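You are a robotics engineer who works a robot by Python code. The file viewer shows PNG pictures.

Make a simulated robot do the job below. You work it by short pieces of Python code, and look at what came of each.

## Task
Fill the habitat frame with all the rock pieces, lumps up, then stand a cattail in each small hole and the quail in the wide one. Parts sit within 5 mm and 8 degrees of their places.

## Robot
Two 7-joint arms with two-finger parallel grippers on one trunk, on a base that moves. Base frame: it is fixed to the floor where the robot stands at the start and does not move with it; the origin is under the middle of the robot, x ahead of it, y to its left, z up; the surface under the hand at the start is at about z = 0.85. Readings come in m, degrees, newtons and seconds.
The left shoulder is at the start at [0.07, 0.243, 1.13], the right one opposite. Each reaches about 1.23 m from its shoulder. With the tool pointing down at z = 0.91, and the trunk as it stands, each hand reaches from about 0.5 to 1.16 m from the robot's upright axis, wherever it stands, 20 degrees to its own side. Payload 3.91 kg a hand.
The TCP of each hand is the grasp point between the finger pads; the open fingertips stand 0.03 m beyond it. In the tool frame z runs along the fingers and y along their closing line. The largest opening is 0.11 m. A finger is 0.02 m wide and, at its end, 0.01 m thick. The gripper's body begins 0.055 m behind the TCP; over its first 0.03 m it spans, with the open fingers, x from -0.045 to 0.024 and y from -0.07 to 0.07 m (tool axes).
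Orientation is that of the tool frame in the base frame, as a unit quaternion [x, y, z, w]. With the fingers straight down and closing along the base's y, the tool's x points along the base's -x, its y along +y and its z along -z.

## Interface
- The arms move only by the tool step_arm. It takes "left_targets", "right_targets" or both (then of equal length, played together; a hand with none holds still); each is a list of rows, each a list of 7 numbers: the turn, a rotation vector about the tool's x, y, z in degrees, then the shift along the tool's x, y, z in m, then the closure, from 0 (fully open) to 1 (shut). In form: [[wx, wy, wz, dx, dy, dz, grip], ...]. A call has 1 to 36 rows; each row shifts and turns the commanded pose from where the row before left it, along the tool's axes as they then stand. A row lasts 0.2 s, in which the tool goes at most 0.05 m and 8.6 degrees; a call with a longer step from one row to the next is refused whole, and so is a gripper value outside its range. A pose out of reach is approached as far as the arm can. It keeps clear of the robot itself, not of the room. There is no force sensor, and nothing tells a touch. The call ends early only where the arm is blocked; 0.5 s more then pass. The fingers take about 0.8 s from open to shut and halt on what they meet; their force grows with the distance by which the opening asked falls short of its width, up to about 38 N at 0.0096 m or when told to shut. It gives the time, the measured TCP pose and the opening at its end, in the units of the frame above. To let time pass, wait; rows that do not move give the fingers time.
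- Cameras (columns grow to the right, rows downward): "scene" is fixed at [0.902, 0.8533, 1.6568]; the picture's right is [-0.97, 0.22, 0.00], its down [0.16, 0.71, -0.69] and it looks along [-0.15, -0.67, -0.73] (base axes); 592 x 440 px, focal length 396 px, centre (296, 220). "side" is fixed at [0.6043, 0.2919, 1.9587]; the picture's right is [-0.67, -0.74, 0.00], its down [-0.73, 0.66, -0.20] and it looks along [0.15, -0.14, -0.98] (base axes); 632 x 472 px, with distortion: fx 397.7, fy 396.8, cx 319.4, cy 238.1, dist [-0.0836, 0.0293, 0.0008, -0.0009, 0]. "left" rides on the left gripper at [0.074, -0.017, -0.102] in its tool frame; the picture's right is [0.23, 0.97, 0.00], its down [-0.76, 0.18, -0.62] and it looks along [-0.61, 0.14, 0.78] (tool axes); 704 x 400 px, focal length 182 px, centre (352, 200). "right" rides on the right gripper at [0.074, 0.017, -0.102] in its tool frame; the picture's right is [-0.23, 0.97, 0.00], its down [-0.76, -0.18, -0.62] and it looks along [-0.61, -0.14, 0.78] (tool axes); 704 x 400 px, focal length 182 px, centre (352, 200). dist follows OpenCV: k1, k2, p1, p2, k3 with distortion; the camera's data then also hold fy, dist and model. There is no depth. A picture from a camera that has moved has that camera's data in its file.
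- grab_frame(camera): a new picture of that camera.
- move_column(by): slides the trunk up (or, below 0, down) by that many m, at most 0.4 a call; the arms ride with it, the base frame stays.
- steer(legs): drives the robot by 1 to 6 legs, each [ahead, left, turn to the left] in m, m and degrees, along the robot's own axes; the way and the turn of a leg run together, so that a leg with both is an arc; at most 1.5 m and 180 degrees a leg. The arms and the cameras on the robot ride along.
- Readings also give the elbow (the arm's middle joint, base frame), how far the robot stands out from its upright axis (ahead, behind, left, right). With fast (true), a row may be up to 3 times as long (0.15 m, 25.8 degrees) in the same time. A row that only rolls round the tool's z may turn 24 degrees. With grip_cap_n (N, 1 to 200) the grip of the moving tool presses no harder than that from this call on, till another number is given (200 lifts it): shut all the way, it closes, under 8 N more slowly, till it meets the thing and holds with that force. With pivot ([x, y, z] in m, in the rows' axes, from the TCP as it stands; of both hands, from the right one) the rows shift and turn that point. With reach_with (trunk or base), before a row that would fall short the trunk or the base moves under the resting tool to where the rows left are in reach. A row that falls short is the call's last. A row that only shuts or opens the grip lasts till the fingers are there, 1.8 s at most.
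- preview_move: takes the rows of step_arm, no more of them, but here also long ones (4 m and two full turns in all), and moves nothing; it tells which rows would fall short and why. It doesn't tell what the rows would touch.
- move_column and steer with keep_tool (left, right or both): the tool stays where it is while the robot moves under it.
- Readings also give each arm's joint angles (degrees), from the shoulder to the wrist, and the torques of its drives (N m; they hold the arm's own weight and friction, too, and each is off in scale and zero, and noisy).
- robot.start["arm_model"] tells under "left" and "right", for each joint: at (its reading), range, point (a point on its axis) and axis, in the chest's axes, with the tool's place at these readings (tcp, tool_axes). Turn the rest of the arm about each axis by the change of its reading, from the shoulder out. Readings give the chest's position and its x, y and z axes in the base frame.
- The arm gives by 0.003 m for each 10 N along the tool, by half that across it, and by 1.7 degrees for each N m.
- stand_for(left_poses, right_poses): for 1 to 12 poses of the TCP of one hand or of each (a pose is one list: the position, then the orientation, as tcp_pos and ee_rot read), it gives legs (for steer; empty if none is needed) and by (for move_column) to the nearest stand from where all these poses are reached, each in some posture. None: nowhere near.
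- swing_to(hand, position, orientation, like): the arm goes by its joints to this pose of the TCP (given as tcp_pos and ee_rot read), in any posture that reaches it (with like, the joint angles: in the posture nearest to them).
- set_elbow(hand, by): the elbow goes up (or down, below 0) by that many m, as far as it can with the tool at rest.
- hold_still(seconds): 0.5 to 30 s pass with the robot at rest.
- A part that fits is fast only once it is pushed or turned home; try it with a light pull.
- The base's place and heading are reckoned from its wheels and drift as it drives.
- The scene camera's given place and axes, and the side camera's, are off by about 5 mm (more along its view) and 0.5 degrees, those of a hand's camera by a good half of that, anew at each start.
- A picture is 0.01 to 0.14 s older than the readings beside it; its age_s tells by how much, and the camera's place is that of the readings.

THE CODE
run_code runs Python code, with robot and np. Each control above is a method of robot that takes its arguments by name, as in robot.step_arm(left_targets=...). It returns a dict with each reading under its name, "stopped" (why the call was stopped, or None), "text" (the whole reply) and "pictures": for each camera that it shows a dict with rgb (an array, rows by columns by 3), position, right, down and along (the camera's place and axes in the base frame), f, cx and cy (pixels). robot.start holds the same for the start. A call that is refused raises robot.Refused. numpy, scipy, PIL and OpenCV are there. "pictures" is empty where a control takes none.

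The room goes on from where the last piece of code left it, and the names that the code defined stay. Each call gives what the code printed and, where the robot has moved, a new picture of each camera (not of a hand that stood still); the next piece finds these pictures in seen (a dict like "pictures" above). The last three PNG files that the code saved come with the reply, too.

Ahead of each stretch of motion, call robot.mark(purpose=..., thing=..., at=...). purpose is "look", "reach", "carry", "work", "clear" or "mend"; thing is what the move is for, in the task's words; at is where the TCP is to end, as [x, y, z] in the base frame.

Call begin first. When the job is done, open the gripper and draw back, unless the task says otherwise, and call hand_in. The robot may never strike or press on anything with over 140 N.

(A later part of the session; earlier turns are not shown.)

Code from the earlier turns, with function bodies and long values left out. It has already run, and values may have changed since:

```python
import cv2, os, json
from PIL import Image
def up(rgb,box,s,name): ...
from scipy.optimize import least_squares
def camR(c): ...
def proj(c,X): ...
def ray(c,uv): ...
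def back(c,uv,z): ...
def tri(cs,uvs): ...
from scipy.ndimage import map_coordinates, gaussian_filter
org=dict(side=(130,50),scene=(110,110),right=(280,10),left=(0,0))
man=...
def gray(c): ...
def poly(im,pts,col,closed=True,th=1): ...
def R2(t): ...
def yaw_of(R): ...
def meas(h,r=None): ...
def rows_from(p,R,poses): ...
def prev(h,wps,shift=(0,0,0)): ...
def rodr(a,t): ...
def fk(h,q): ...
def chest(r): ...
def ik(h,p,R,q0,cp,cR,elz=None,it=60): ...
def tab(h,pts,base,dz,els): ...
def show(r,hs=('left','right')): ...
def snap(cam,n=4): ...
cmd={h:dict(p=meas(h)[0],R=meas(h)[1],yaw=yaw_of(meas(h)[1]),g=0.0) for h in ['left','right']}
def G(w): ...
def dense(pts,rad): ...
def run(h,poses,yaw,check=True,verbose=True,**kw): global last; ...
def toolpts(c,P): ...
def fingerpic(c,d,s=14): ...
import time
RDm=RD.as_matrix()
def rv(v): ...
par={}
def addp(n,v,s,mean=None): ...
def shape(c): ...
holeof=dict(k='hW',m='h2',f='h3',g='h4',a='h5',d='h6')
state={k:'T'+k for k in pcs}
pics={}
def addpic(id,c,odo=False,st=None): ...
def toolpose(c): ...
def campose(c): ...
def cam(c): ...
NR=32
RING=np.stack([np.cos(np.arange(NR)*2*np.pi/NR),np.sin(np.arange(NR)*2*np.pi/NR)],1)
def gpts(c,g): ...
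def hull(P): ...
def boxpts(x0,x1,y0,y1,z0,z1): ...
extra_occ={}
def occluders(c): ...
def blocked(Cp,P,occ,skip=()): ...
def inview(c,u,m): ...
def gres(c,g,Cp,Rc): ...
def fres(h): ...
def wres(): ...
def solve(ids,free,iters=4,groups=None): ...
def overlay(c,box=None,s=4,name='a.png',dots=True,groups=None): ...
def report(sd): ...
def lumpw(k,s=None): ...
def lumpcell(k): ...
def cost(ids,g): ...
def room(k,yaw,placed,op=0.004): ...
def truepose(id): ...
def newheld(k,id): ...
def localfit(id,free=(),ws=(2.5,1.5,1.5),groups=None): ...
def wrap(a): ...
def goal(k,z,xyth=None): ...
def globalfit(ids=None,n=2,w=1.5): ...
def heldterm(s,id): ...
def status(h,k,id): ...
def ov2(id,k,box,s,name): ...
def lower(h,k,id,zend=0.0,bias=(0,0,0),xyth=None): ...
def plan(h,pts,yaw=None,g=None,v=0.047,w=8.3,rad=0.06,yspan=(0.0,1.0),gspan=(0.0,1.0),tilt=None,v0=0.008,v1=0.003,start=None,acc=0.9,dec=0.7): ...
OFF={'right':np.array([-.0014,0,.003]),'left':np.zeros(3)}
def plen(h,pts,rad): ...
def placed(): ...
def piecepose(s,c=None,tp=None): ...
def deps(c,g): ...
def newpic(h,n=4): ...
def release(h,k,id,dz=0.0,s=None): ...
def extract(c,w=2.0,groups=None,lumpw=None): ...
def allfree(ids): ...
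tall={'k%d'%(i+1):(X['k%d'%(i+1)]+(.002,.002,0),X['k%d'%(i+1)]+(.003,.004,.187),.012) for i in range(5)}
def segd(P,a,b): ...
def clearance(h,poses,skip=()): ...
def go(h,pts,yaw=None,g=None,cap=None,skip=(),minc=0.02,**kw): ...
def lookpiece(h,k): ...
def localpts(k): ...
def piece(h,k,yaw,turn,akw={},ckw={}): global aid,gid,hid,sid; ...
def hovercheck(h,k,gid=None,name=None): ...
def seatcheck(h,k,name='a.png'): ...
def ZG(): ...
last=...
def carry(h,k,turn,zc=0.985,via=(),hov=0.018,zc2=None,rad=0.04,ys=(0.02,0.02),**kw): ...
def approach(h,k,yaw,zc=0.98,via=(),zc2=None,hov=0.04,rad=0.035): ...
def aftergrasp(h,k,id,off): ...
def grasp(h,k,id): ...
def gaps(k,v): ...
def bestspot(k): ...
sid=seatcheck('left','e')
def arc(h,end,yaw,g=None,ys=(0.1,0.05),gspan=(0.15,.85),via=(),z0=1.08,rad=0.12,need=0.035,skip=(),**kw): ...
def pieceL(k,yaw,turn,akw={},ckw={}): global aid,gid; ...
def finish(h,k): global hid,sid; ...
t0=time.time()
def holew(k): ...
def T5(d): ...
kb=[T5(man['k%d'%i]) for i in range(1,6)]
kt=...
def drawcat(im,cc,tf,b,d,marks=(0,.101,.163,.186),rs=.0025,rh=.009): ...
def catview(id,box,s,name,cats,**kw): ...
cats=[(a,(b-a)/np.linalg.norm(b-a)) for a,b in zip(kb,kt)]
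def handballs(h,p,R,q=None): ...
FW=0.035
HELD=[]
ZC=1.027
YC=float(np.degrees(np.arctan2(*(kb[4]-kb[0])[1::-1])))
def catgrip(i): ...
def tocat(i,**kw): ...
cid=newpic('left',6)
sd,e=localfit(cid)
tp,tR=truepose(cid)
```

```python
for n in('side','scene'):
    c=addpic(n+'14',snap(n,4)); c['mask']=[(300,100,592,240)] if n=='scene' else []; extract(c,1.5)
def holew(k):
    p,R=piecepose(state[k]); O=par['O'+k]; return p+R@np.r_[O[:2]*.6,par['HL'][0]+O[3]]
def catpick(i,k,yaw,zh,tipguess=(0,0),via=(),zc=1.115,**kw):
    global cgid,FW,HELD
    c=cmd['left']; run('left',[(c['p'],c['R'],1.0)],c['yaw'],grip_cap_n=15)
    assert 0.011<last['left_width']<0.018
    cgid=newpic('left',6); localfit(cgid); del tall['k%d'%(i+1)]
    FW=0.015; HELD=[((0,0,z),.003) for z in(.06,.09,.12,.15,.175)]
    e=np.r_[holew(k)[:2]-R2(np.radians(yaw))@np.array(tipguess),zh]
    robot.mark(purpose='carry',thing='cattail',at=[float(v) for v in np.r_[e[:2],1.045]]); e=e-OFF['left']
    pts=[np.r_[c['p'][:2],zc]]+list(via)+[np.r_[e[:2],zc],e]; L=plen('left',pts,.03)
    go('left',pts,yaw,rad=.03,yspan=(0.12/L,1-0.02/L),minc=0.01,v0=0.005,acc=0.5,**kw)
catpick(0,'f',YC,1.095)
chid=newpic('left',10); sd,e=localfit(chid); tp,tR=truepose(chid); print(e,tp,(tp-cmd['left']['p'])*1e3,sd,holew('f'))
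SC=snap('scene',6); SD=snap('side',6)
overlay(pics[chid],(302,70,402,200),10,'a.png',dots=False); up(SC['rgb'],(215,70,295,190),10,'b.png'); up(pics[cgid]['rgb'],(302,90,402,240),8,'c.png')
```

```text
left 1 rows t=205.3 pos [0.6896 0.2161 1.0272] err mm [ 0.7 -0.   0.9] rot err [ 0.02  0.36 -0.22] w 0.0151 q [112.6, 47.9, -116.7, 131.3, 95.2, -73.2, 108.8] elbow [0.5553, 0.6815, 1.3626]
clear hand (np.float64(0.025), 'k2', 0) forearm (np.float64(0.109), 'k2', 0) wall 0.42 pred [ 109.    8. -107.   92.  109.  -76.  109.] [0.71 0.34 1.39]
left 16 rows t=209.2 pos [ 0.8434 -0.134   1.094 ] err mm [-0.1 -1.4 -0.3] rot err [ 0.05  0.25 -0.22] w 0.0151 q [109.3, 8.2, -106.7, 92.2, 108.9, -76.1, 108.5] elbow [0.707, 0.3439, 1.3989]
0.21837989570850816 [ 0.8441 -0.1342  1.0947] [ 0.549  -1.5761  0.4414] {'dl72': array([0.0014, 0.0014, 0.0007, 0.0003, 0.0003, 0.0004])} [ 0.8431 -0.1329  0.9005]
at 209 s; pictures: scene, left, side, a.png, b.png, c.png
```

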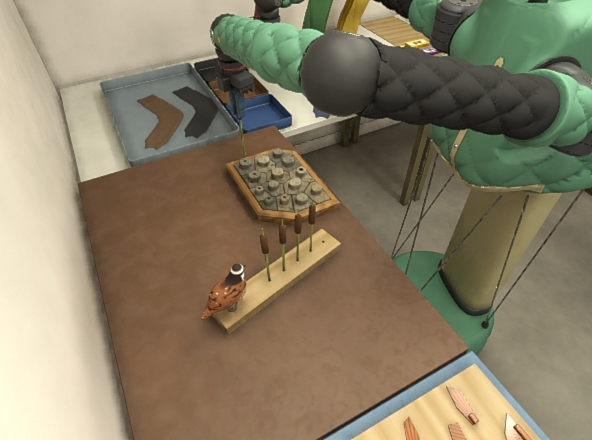

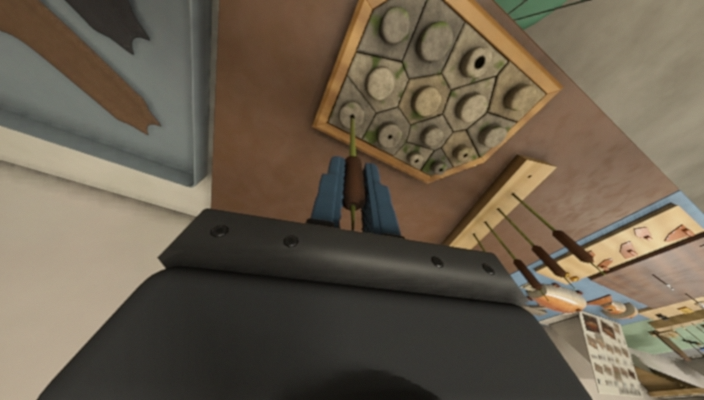

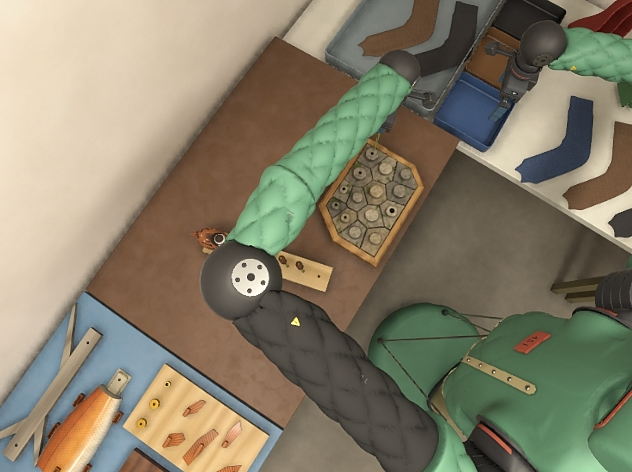

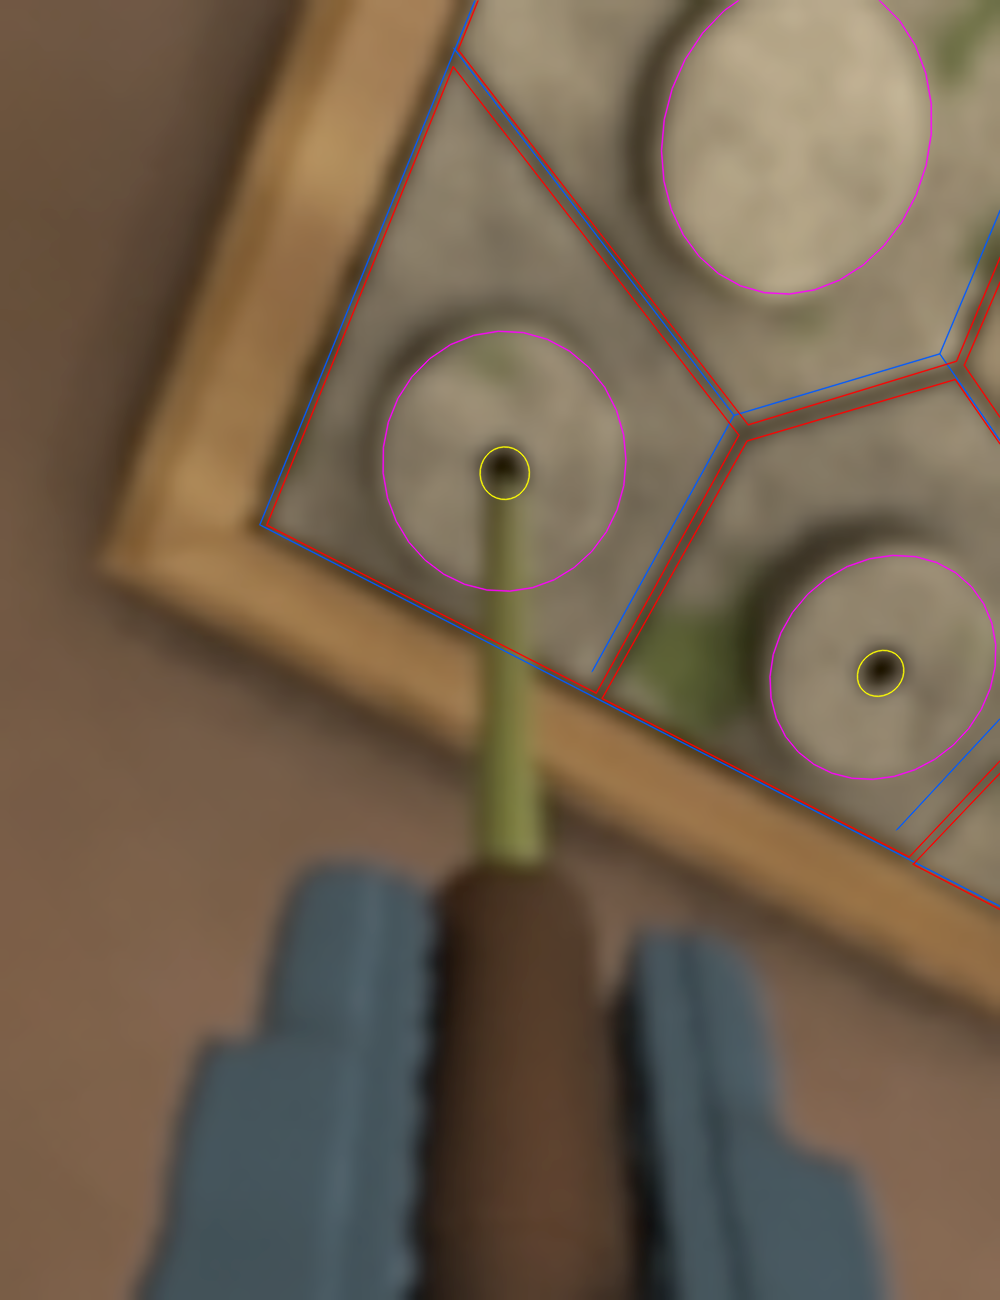

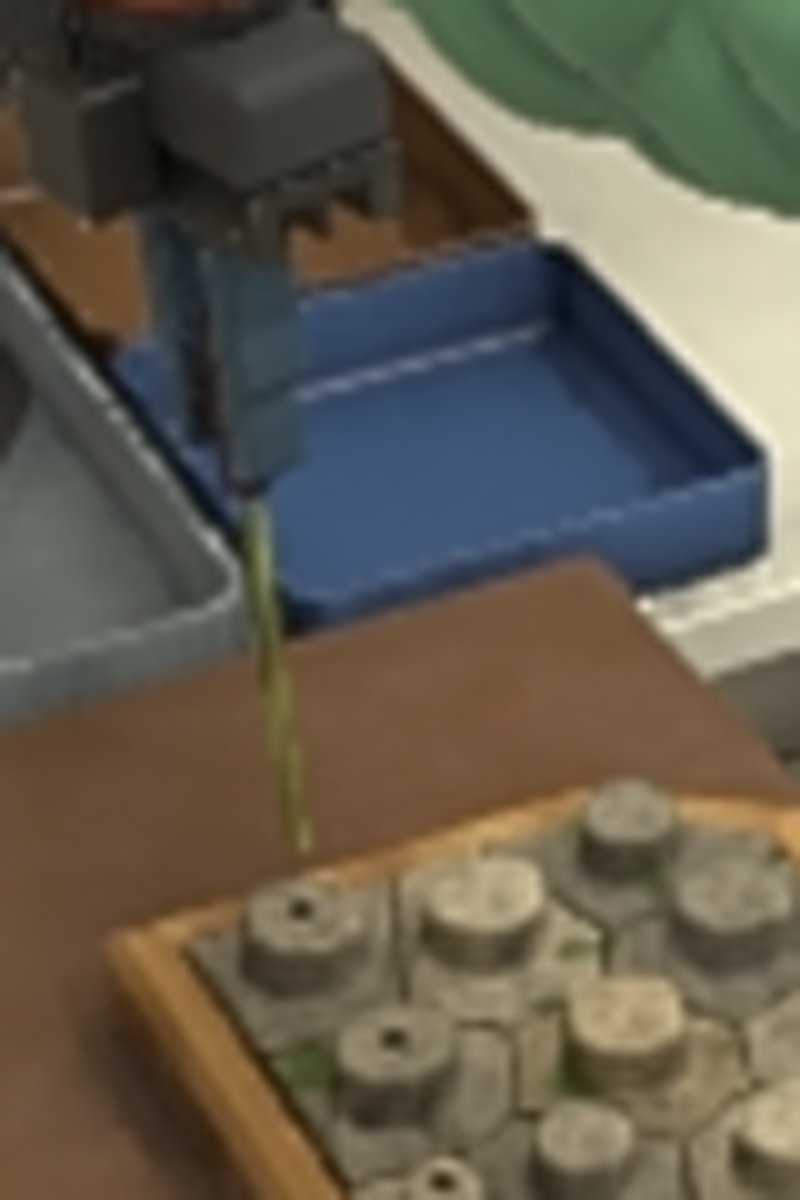

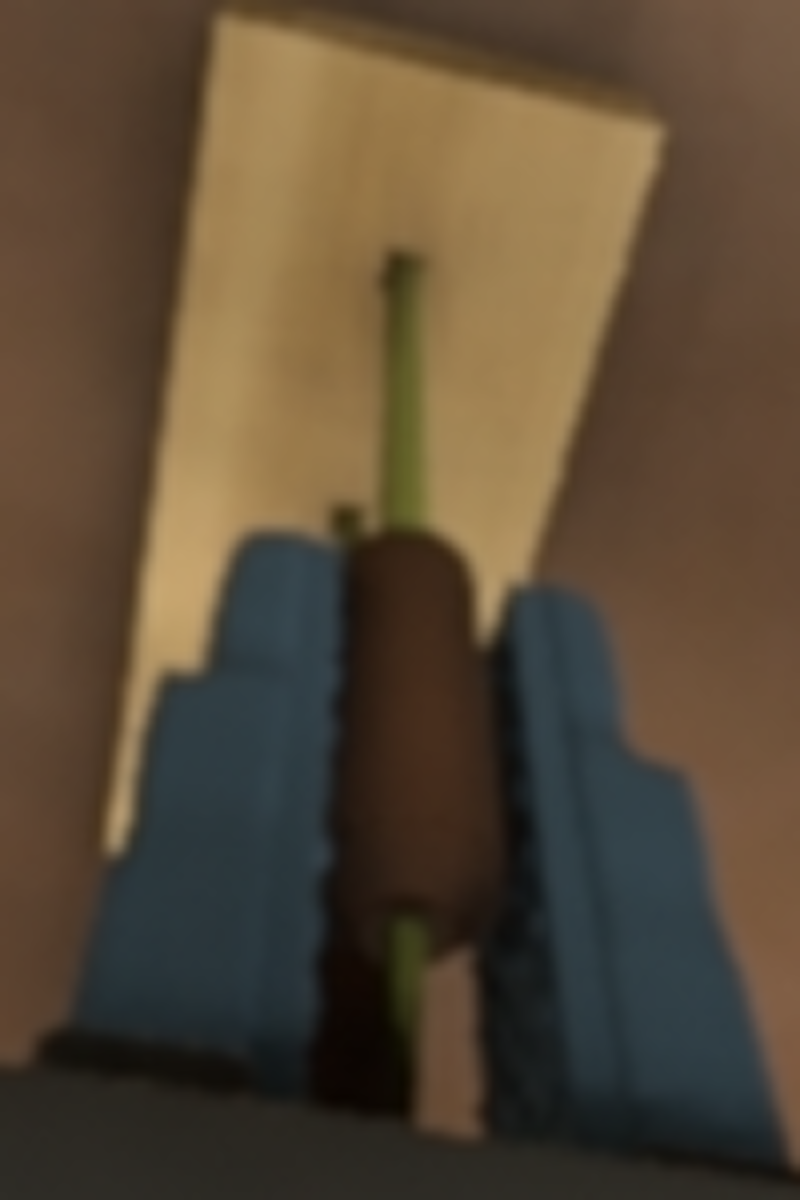

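```python
def green(c):
    f=c['rgb'].astype(np.float32); return (f[...,1]-.6*f[...,0]-.4*f[...,2])/(f.sum(-1)+30)*300
def cub(img,pts): return cv2.remap(img.astype(np.float32),(pts[...,0]-.5).astype(np.float32),(pts[...,1]-.5).astype(np.float32),cv2.INTER_CUBIC)
def stempts(cc,A,B,r=.0025,n=14,w=2.0,shift=(0,0)):
    g=green(cc); out=[]
    for t in np.linspace(0,1,n):
        P=A+(B-A)*t; u=proj(cc,P)+shift; d=proj(cc,P+(B-A)*1e-3)+shift-u; d/=np.linalg.norm(d); nn=np.array([-d[1],d[0]])
        hw=r*cc['f']/((P-cc['position'])@camR(cc)[2]); ss=np.arange(-hw-w-2.5,hw+w+2.51,.2)
        pr=cub(g,u+ss[:,None,None]*nn+np.linspace(-1,1,5)[None,:,None]*d).mean(1); i=int(np.argmax(pr-3*np.maximum(np.abs(ss)-w,0)))
        i0,i1=max(i-int((hw+2.5)/.2),0),min(i+int((hw+2.5)/.2),len(ss)-1); l,r_=pr[i0:i].min() if i>i0 else 99,pr[i:i1+1].min()
        if pr[i]-max(l,r_)<9: continue
        a=i; b=i; ha,hb=(pr[i]+l)/2,(pr[i]+r_)/2
        while a>0 and pr[a]>ha: a-=1
        while b<len(pr)-1 and pr[b]>hb: b+=1
        sa=ss[a]+.2*(ha-pr[a])/(pr[a+1]-pr[a]+1e-9); sb=ss[b]-.2*(hb-pr[b])/(pr[b-1]-pr[b]+1e-9)
        if sb-sa>2*hw+3: continue
        out.append(u+(sa+sb)/2*nn-shift)
    return np.array(out).reshape(-1,2)
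def holeshift(cc,ks):
    y=gray(cc); out={}
    for k in ks:
        u=proj(cc,holew(k)); rad_=par['O'+k][2]*cc['f']/((holew(k)-cc['position'])@camR(cc)[2]); q=u.copy()
        for it in range(4):
            g=np.arange(-rad_-1.5,rad_+1.51,.2); Q=q+np.stack(np.meshgrid(g,g),-1); v=cub(y,Q); m=np.linalg.norm(Q-q,axis=-1)<rad_+1.5
            wt=np.clip((v[m].min()+np.percentile(v[m],75))/2+5-v,0,None)*m; q=(Q*wt[...,None]).sum((0,1))/wt.sum()
        if np.percentile(v[m],75)-v[m].min()>30: out[k]=q-u
    return out
def fixedcam(snp):
    c=dict(snp); c['Rc']=camR(c); return cam(c)
def linres(cc,A,B,uv):
    Rc=camR(cc); n=np.cross(Rc@(A-cc['position']),Rc@(B-cc['position'])); return cc['f']*(ray(cc,uv)@Rc.T)@n/np.hypot(n[0],n[1])
cH=cam(pics[chid]); cS=fixedcam(SC); cD=fixedcam(SD)
for nm,cc in(('hand',cH),('scene',cS),('side',cD)): print(nm,{k:v.round(2) for k,v in holeshift(cc,holeof).items()})
def fitstem(id,others,LT,k,x0=(0,0,0,0),s_lo=0.055,useh=None):
    tp,tR=truepose(id); F=tR.as_matrix()@RDm.T; cH=cam(pics[id]); x=np.array(x0,float)
    AB=lambda x:(tp+F@np.array([x[0],x[1],-.01]),tp+F@np.array([x[2],x[3],-LT]))
    views=[('hand',cH,np.zeros(2))]+others
    for it in range(3):
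        A,B=AB(x); f=lambda z:A+(B-A)*(z-.01)/(LT-.01); ob=[(cc,stempts(cc,f(s_lo+(0.012 if nm=='hand' else .005)),f(LT-(.02 if nm=='hand' else .006)),shift=sh,w=2.5 if it==0 else 1.2)) for nm,cc,sh in views]
        def r(x): 
            A,B=AB(x); return np.concatenate([linres(cc,A,B,uv)/.25 for cc,uv in ob if len(uv)]+[(x-np.array(x0))/[.001,.0005,.004,.004]])
        s=least_squares(r,x,loss='soft_l1',x_scale=1e-3); x=s.x
    A,B=AB(x); sd=np.sqrt(np.diag(np.linalg.inv(s.jac.T@s.jac)))
    print(' stem in hand mm',(x*1e3).round(2),'sd',(sd*1e3).round(2),[(v[0],len(uv),round(float(np.median(np.abs(linres(cc,A,B,uv)))),2) if len(uv) else None) for v,(cc,uv) in zip(views,ob)])
    print(' tip-hole mm',((B-holew(k))*1e3).round(2),'lean deg',np.degrees((A-B)[:2]/(A-B)[2]).round(2))
    return x,A,B,ob
hs=holeshift(cS,'fdmga'); shS=np.mean([hs[k] for k in hs],0)
x,A,B,ob=fitstem(chid,[('scene',cS,shS)],0.175,'f')
def stemview(cc,A,B,k,uv=(),sh=(0,0),half=(22,30),s=16,up_=0):
    u=proj(cc,B)+sh; x0,y0=int(u[0])-half[0],int(u[1])-half[1]+up_
    im=cv2.resize(np.ascontiguousarray(cc['rgb'][y0:y0+2*half[1],x0:x0+2*half[0]]),None,fx=s,fy=s,interpolation=cv2.INTER_CUBIC); im=(255*(im/255.)**.75).astype(np.uint8)
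    tf=lambda P:(proj(cc,P)+sh-(x0,y0))*s-.5
    n=np.cross(A-B,B-cc['position']); n*=.0025/np.linalg.norm(n); poly(im,tf(np.array([A+n,B+n])),(255,0,0),False); poly(im,tf(np.array([A-n,B-n])),(255,0,0),False)
    poly(im,tf(B+np.c_[RING,np.zeros(NR)]*.0025),(255,0,0)); poly(im,tf(holew(k)+np.c_[RING,np.zeros(NR)]*par['O'+k][2]),(255,255,0))
    for q in uv: cv2.circle(im,tuple(np.round((q+sh-(x0,y0))*s).astype(int).tolist()),2,(0,255,255),-1)
    return im
Image.fromarray(np.hstack([stemview(cH,A,B,'f',ob[0][1],half=(16,30),up_=14),stemview(cS,A,B,'f',ob[1][1],shS,half=(16,30),up_=-14),stemview(cD,A,B,'f',half=(16,30))])).save('a.png')
```

```text
hand {'k': array([-0.61,  0.11]), 'm': array([-0.25, -0.17]), 'f': array([-0.32, -0.52]), 'g': array([-0.43, -0.24]), 'a': array([-0.31, -0.2 ]), 'd': array([ 0.08, -0.45])}
scene {'k': array([-0.06,  0.06]), 'm': array([ 0.13, -0.08]), 'f': array([0.09, 0.03]), 'g': array([ 0.02, -0.1 ]), 'a': array([0.1 , 0.02]), 'd': array([0.34, 0.07])}
side {'k': array([-0.26, -0.07]), 'm': array([0.16, 0.1 ]), 'f': array([-0.04,  0.18]), 'g': array([0.06, 0.  ]), 'a': array([-0.02,  0.01]), 'd': array([0.1, 0.3])}
 stem in hand mm [ 0.2   0.4  -1.93  0.38] sd [0.78 0.36 0.56 0.28] [('hand', 14, 0.1), ('scene', 14, 0.08)]
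 tip-hole mm [-1.58 -1.45 19.29] lean deg [0.86 0.23]
at 209 s; pictures: a.png
```

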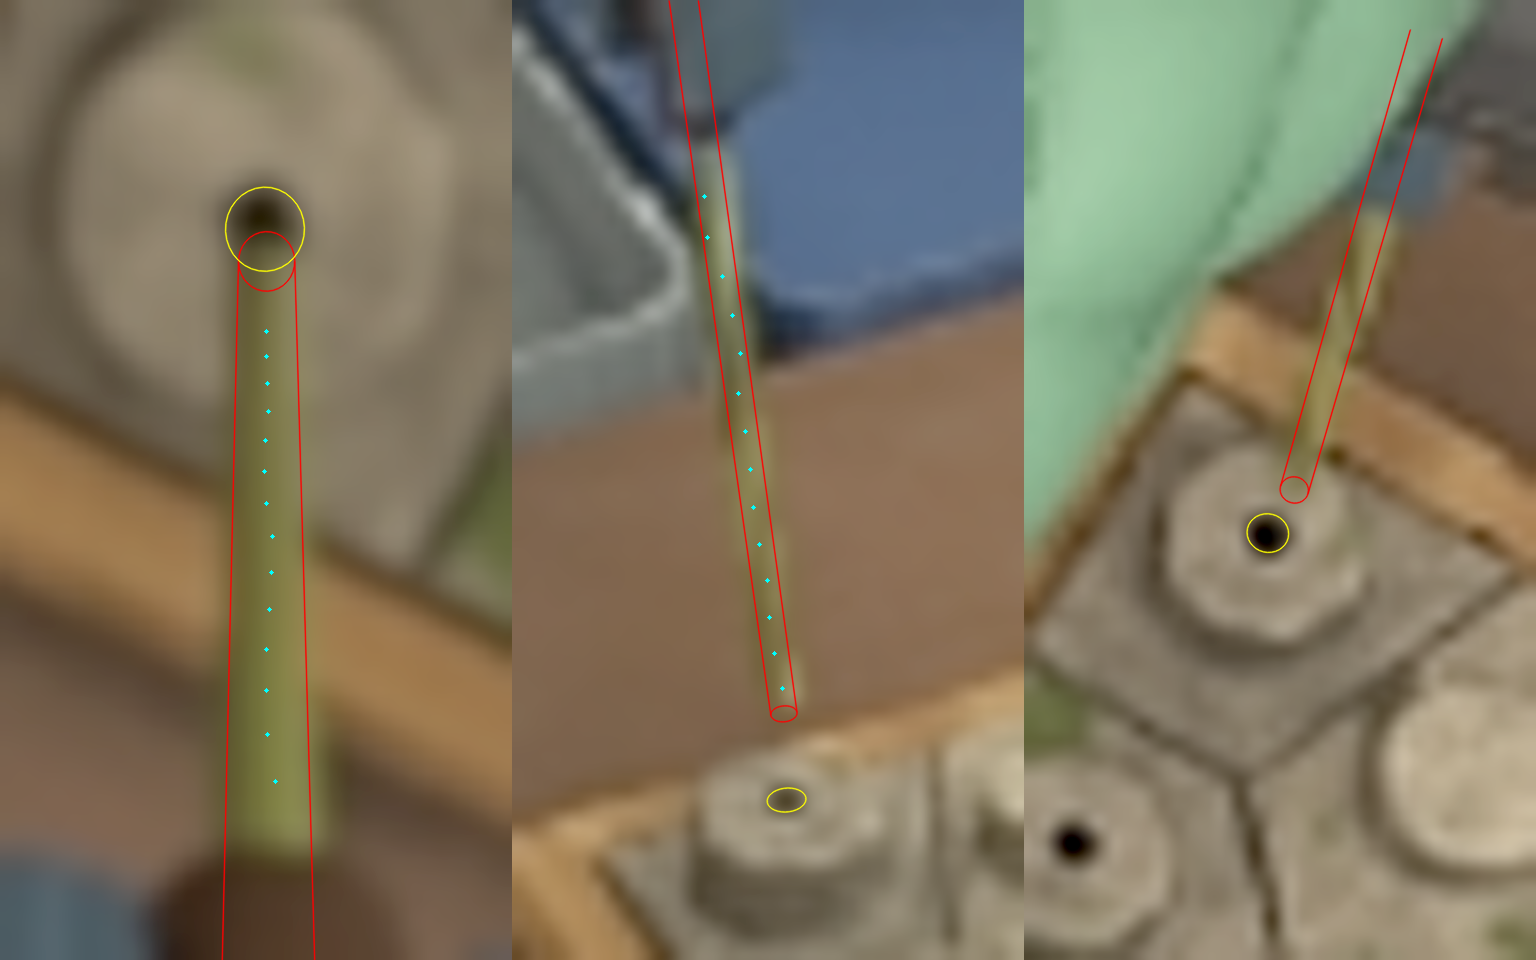

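```python
def slide(h,d,fr=(0.03,0.15,0.35,0.55,0.72,0.87,1.0),dR=None,**kw):
    c=cmd[h]; end=c['p']+np.array(d); R=c['R'] if dR is None else dR*c['R']
    run(h,[(np.r_[end[:2],c['p'][2]+d[2]*f],R,c['g']) for f in fr],c['yaw'],**kw)
def catcheck(k,x,LT,name='a.png'):
    id=newpic('left',6); sd,e=localfit(id); tp,tR=truepose(id); F=tR.as_matrix()@RDm.T
    A,B=tp+F@np.array([x[0],x[1],-.01]),tp+F@np.array([x[2],x[3],-LT]); cH=cam(pics[id]); cS=fixedcam(snap('scene',4))
    print(id,'tcp',tp,'true-cmd',((tp-cmd['left']['p'])*1e3).round(2),'tip-hole',((B-holew(k))*1e3).round(2),last['left_joint torques'])
    a=pics[cgid]['rgb'][150:232,340:366].astype(float); b=pics[id]['rgb'][150:232,340:366].astype(float)
    pa,pb=[gaussian_filter((v[...,1]/v.sum(-1))[:,10:16].mean(1),.7) for v in(a,b)]
    ed=lambda p,lo,hi,sg:(lambda g:lo+.5+(np.clip(g-.5*g.max(),0,None)*np.arange(len(g))).sum()/np.clip(g-.5*g.max(),0,None).sum())(sg*np.diff(p[lo:hi]))
    print(' head ends moved px',round(ed(pb,0,20,-1)-ed(pa,0,20,-1),2),round(ed(pb,44,70,1)-ed(pa,44,70,1),2))
    Image.fromarray(np.hstack([stemview(cH,A,B,k,half=(24,55),s=9,up_=40),stemview(cS,A,B,k,half=(30,55),s=9,up_=-35)])).save(name); return id
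print(last['left_joint torques'])
slide('left',(0.0016,0.0011,-0.0313))
kid=catcheck('f',x,0.175)
```

```text
[52.45, 3.52, 17.81, -5.4, -0.13, 0.05, -0.22]
left 7 rows t=211.0 pos [ 0.8446 -0.1307  1.0637] err mm [-0.5  0.8  0.7] rot err [ 0.02  0.36 -0.22] w 0.0151 q [107.3, 8.2, -107.6, 92.4, 106.9, -74.7, 108.9] elbow [0.7099, 0.3438, 1.382]
l73 tcp [ 0.8456 -0.1323  1.0645] true-cmd [ 0.49 -0.81  1.47] tip-hole [ -0.15  -0.09 -10.99] [51.48, 2.22, 18.42, -5.13, -0.14, 0.19, -0.24]
 head ends moved px -0.06 0.61
at 211 s; pictures: scene, left, side, a.png
```

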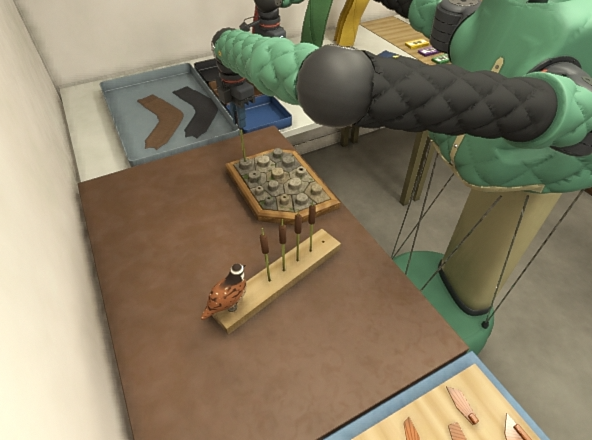

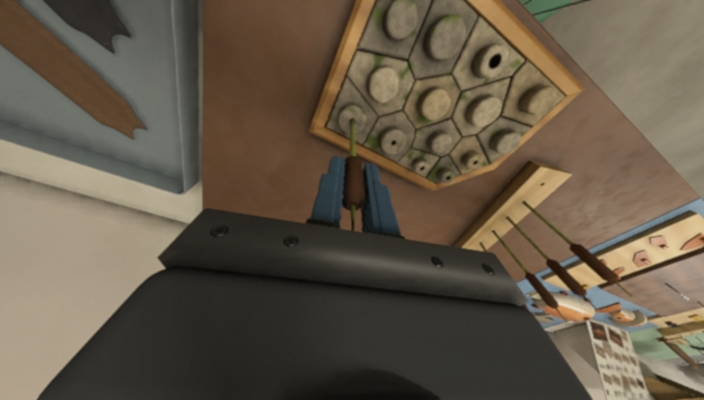

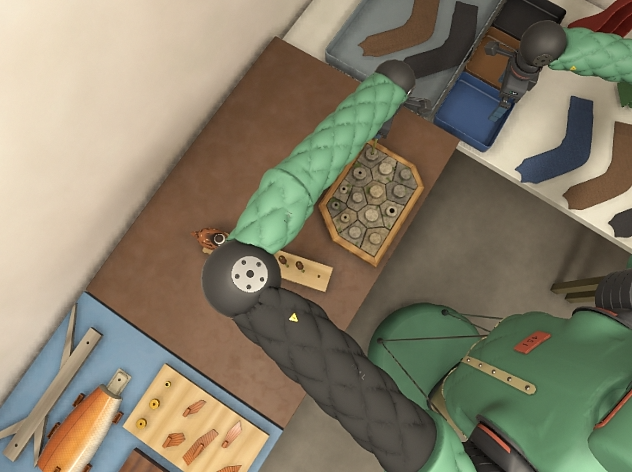

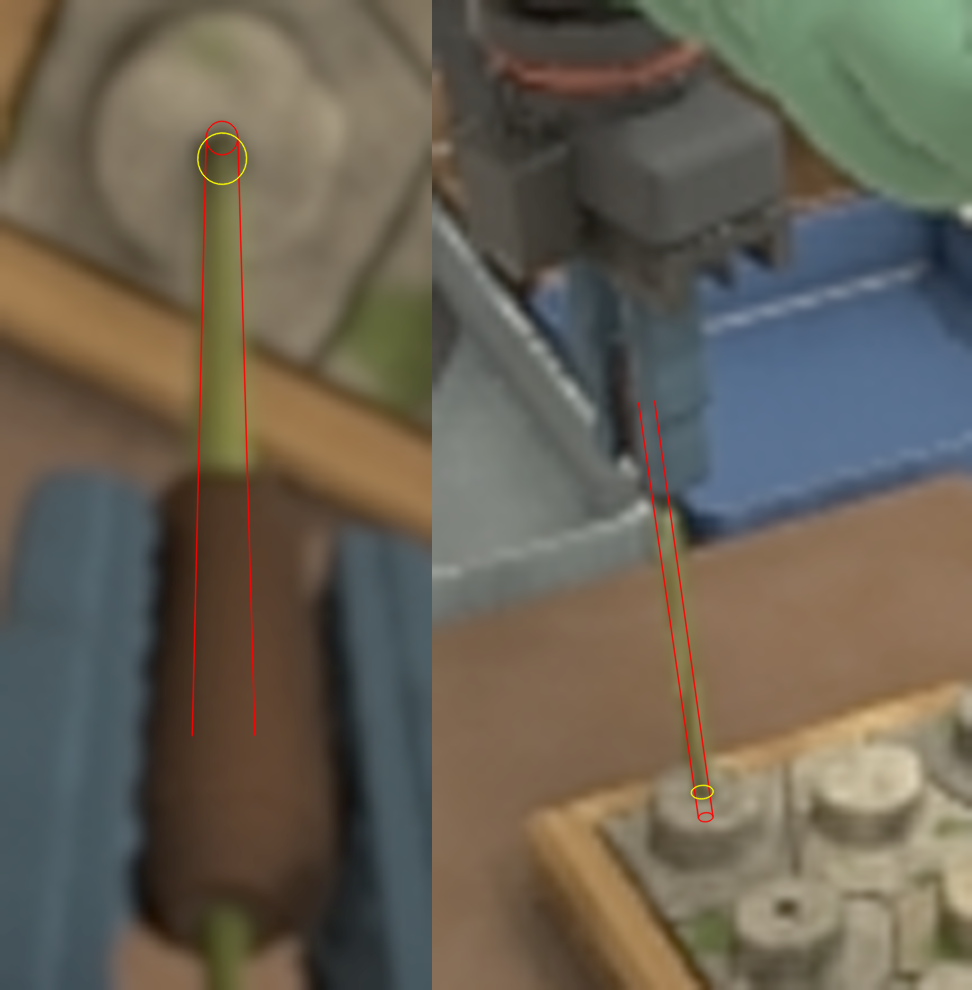

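```python
ims=[]
for id in('l61','l60'):
    c=pics[id]; cc=cam(c); u=proj(cc,holew('k')); x0,y0=int(u[0])-20,int(u[1])-20; s=18
    im=cv2.resize(np.ascontiguousarray(c['rgb'][y0:y0+40,x0:x0+40]),None,fx=s,fy=s,interpolation=cv2.INTER_CUBIC); im=(255*np.clip(im/70.,0,1)**.8).astype(np.uint8)
    for dz,col in((0,(255,255,0)),(.016,(255,0,0)),(.024,(0,255,0)),(.032,(0,150,255))): poly(im,(proj(cc,holew('k')-(0,0,dz)+np.c_[RING,np.zeros(NR)]*.0058)-(x0,y0))*s-.5,col)
    ims.append(im)
Image.fromarray(np.hstack(ims)).save('a.png')
```

```text
at 211 s; pictures: a.png
```

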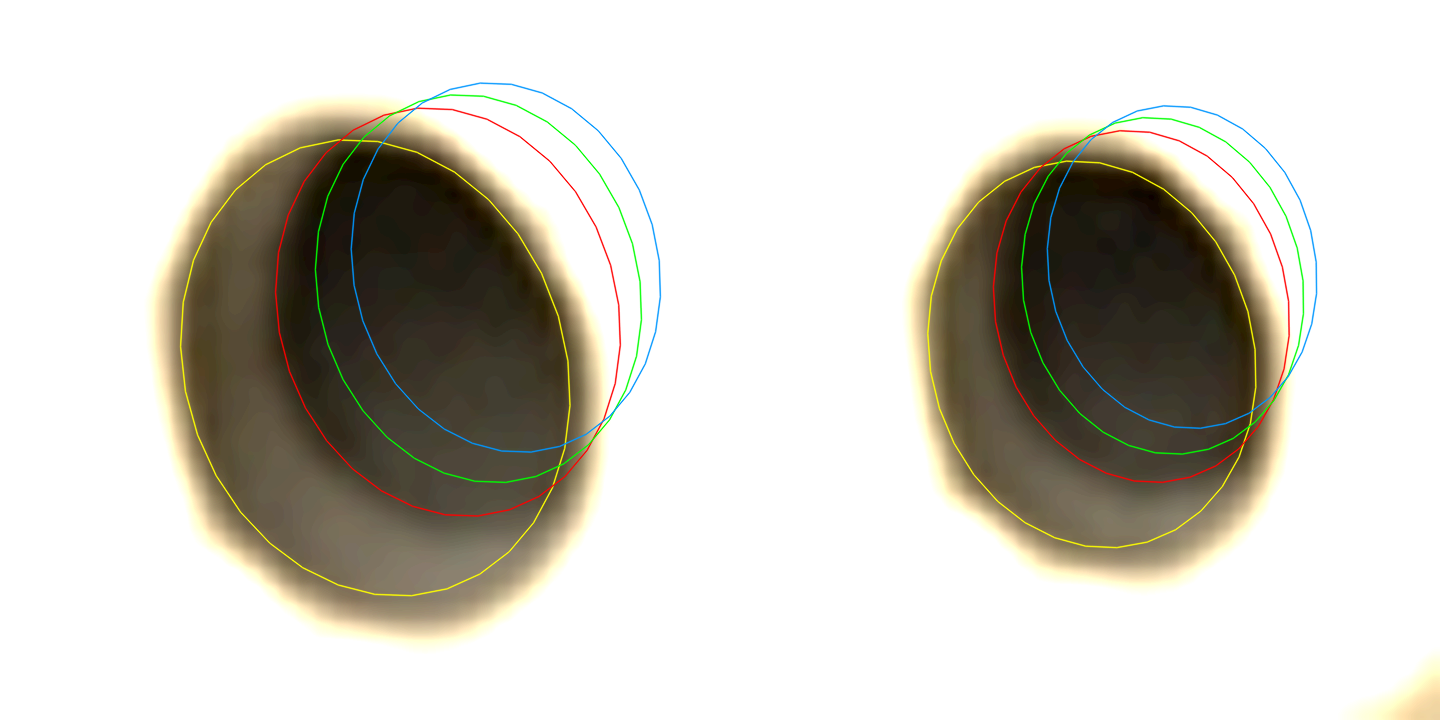

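```python
slide('left',(0,0,-0.008),fr=(0.4,0.75,1.0))
kid=catcheck('f',x,0.175); print(last['chest position'])
```

```text
left 3 rows t=211.9 pos [ 0.8445 -0.1306  1.055 ] err mm [-0.6  0.9  0. ] rot err [ 0.44  0.12 -0.33] w 0.0151 q [106.9, 8.0, -107.9, 92.5, 106.3, -74.4, 109.2] elbow [0.7141, 0.3443, 1.377]
l74 tcp [ 0.8449 -0.1332  1.0558] true-cmd [-0.2  -1.61  0.79] tip-hole [ -0.54  -0.26 -19.67] [52.8, 2.94, 17.16, -4.91, -0.31, -0.01, -0.18]
 head ends moved px -0.16 0.56
[0.1322, 0.0552, 1.2301]
at 212 s; pictures: scene, left, side, a.png
```

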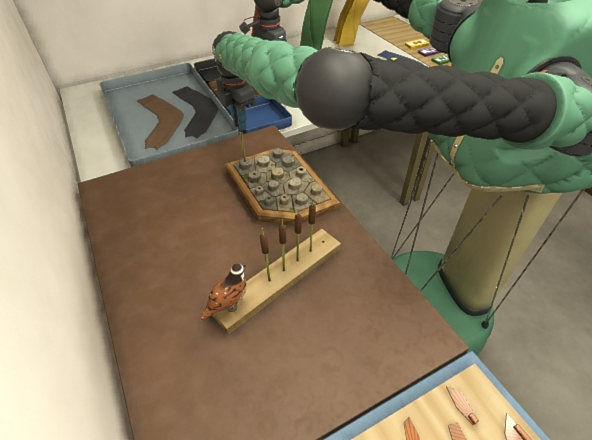

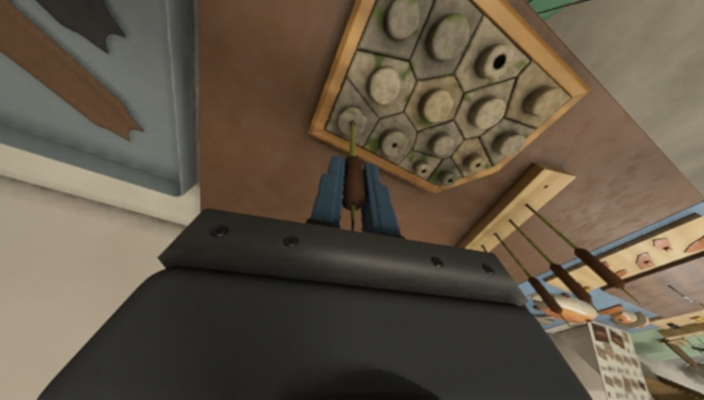

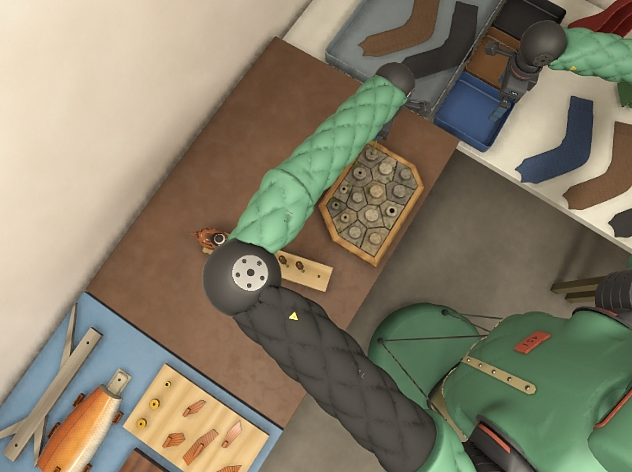

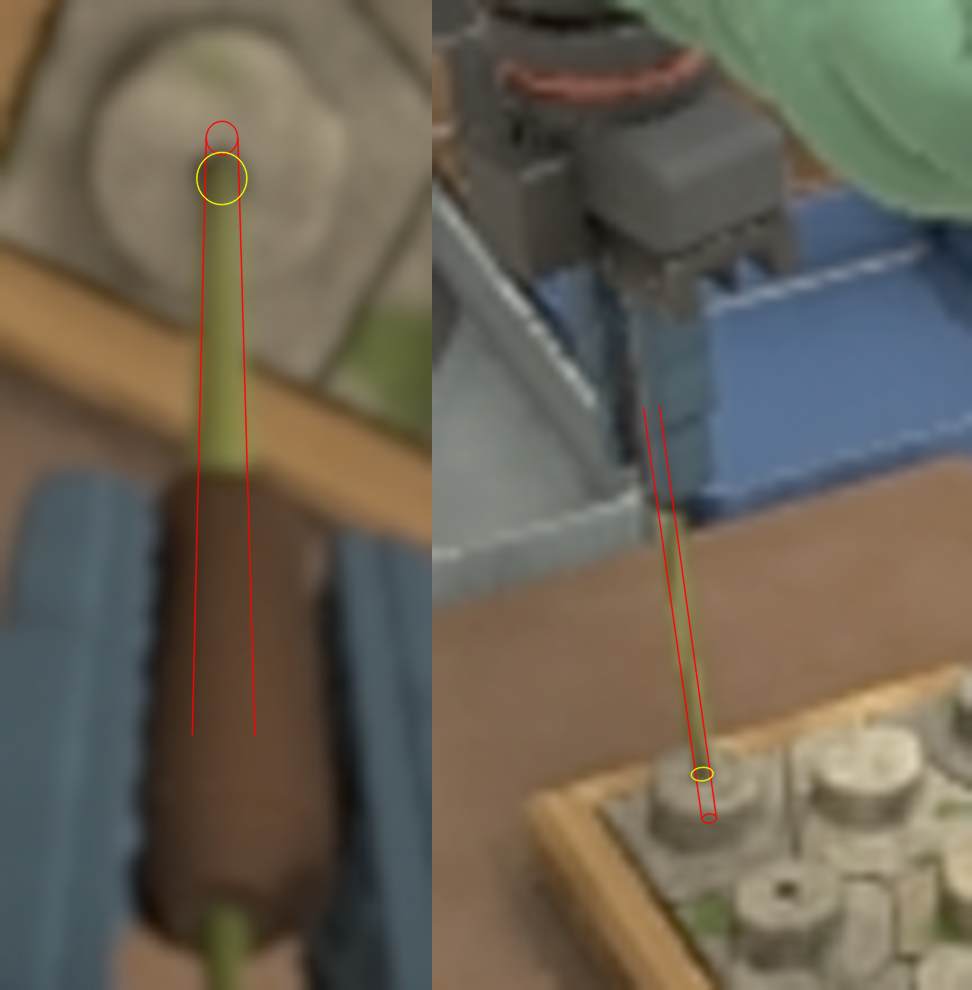

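```python
slide('left',(0,0,-0.005),fr=(0.5,1.0))
kid=catcheck('f',x,0.175); print(last['chest position'])
```

```text
left 2 rows t=212.6 pos [ 0.8433 -0.1324  1.0529] err mm [-1.8 -0.9  2.9] rot err [ 0.14 -0.08 -0.22] w 0.0151 q [107.0, 8.0, -108.6, 92.6, 106.4, -73.6, 109.2] elbow [0.7126, 0.3409, 1.3799]
l75 tcp [ 0.8446 -0.1325  1.0532] true-cmd [-0.55 -0.97  3.23] tip-hole [ -0.31  -0.06 -22.23] [48.25, 2.29, 14.59, -4.19, -0.05, 0.08, -0.21]
 head ends moved px -0.11 0.46
[0.1308, 0.0542, 1.2308]
at 213 s; pictures: scene, side, a.png
```

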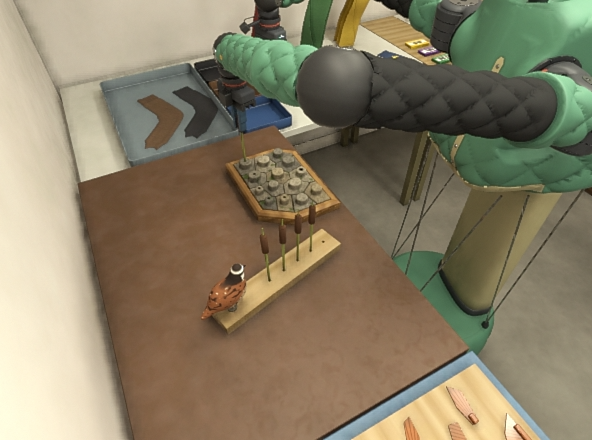

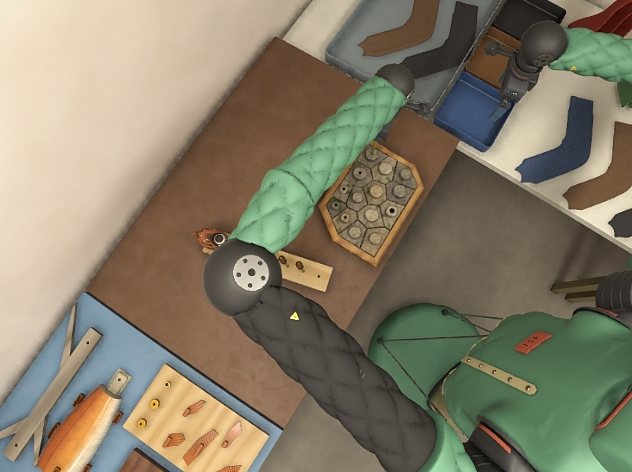

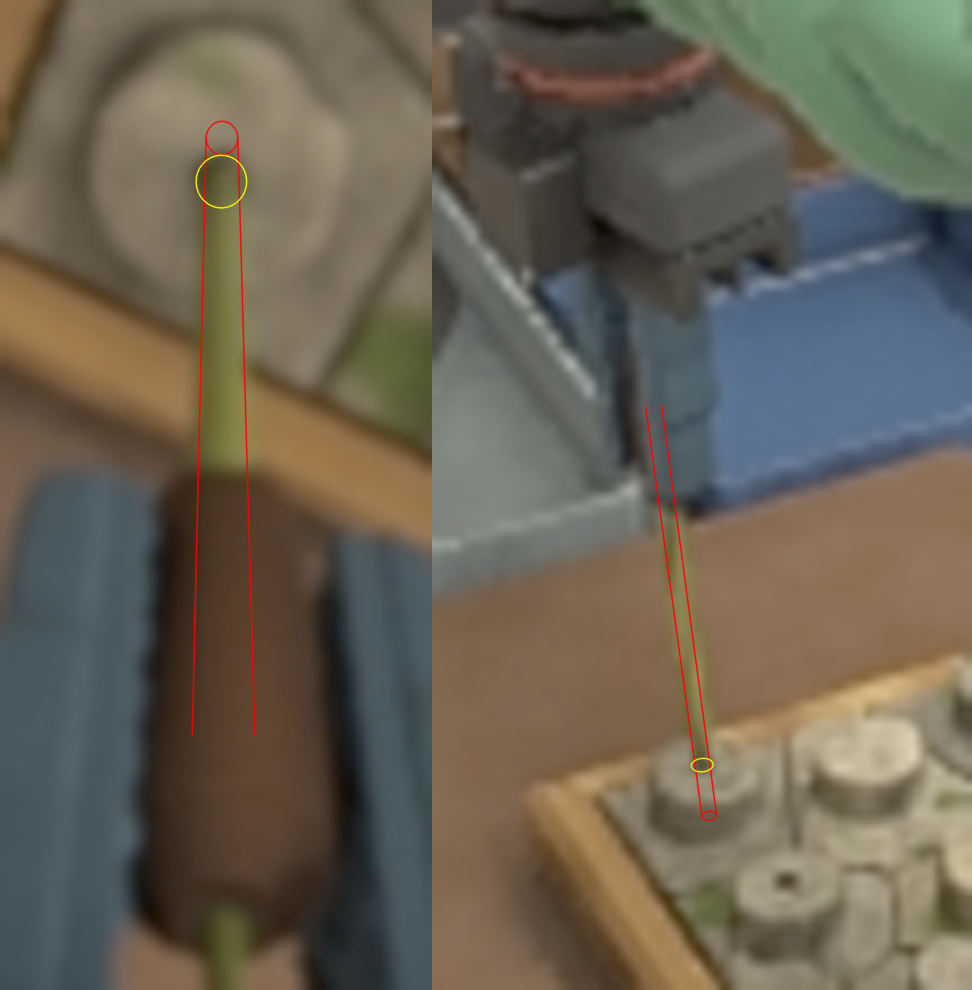

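```python
def catrelease(k,nxt=None,dz=0.0015):
    global FW,HELD
    c=cmd['left']; robot.mark(purpose='clear',thing='cattail',at=[float(v) for v in np.r_[c['p'][:2],1.14]])
    q=c['p']+(0,0,dz); run('left',([(q,c['R'],c['g'])] if dz else [])+[(q,c['R'],G(0.034))],c['yaw'],verbose=False)
    FW=0.035; HELD=[]; hw=holew(k); tall['p'+k]=(hw,hw+(0,0,.178),.011)
    extra_occ['p'+k]=hw+boxpts(-.006,.006,-.006,.006,0,.19); extra_occ['ph'+k]=hw+boxpts(-.016,.016,-.016,.016,.10,.17)
def atcat(i):
    global cid
    cid=newpic('left',6); sd,e=localfit(cid); tp,tR=truepose(cid); d=tp-catgrip(i); print('off grip (tool x,y,z) mm',(np.r_[R2(-np.radians(YC))@d[:2],d[2]]*1e3).round(2),(sd['d'+cid][3:]*1e3).round(2))
    catview(cid,(282,70,422,240),5,'c.png',cats[i:i+1],marks=(0,.105,.163,.186),rh=.0075); return d
for n in('cs0','ch0'): extra_occ.pop(n)
catrelease('f')
tocat(1,z1=1.17,z=1.145,rad=.045,skip=('pf',))
d=atcat(1); up(snap('scene')['rgb'],(200,60,350,230),6,'a.png')
```

```text
clear hand (np.float64(0.022), 'k3', 16) forearm (np.float64(0.1), 'k3', 16) wall 0.418 pred [ 111.   50. -116.  127.   95.  -74.  103.] [0.55 0.69 1.35]
left 17 rows t=217.8 pos [0.7289 0.238  1.0271] err mm [ 0.6 -1.   0.8] rot err [ 0.08  0.14 -0.33] w 0.0361 q [110.5, 49.7, -115.1, 126.8, 95.0, -74.9, 103.1] elbow [0.5491, 0.6919, 1.3489]
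off grip (tool x,y,z) mm [ 0.82 -0.61 -0.06] [0.36 0.32 0.51]
at 218 s; pictures: scene, left, side, c.png, a.png
```

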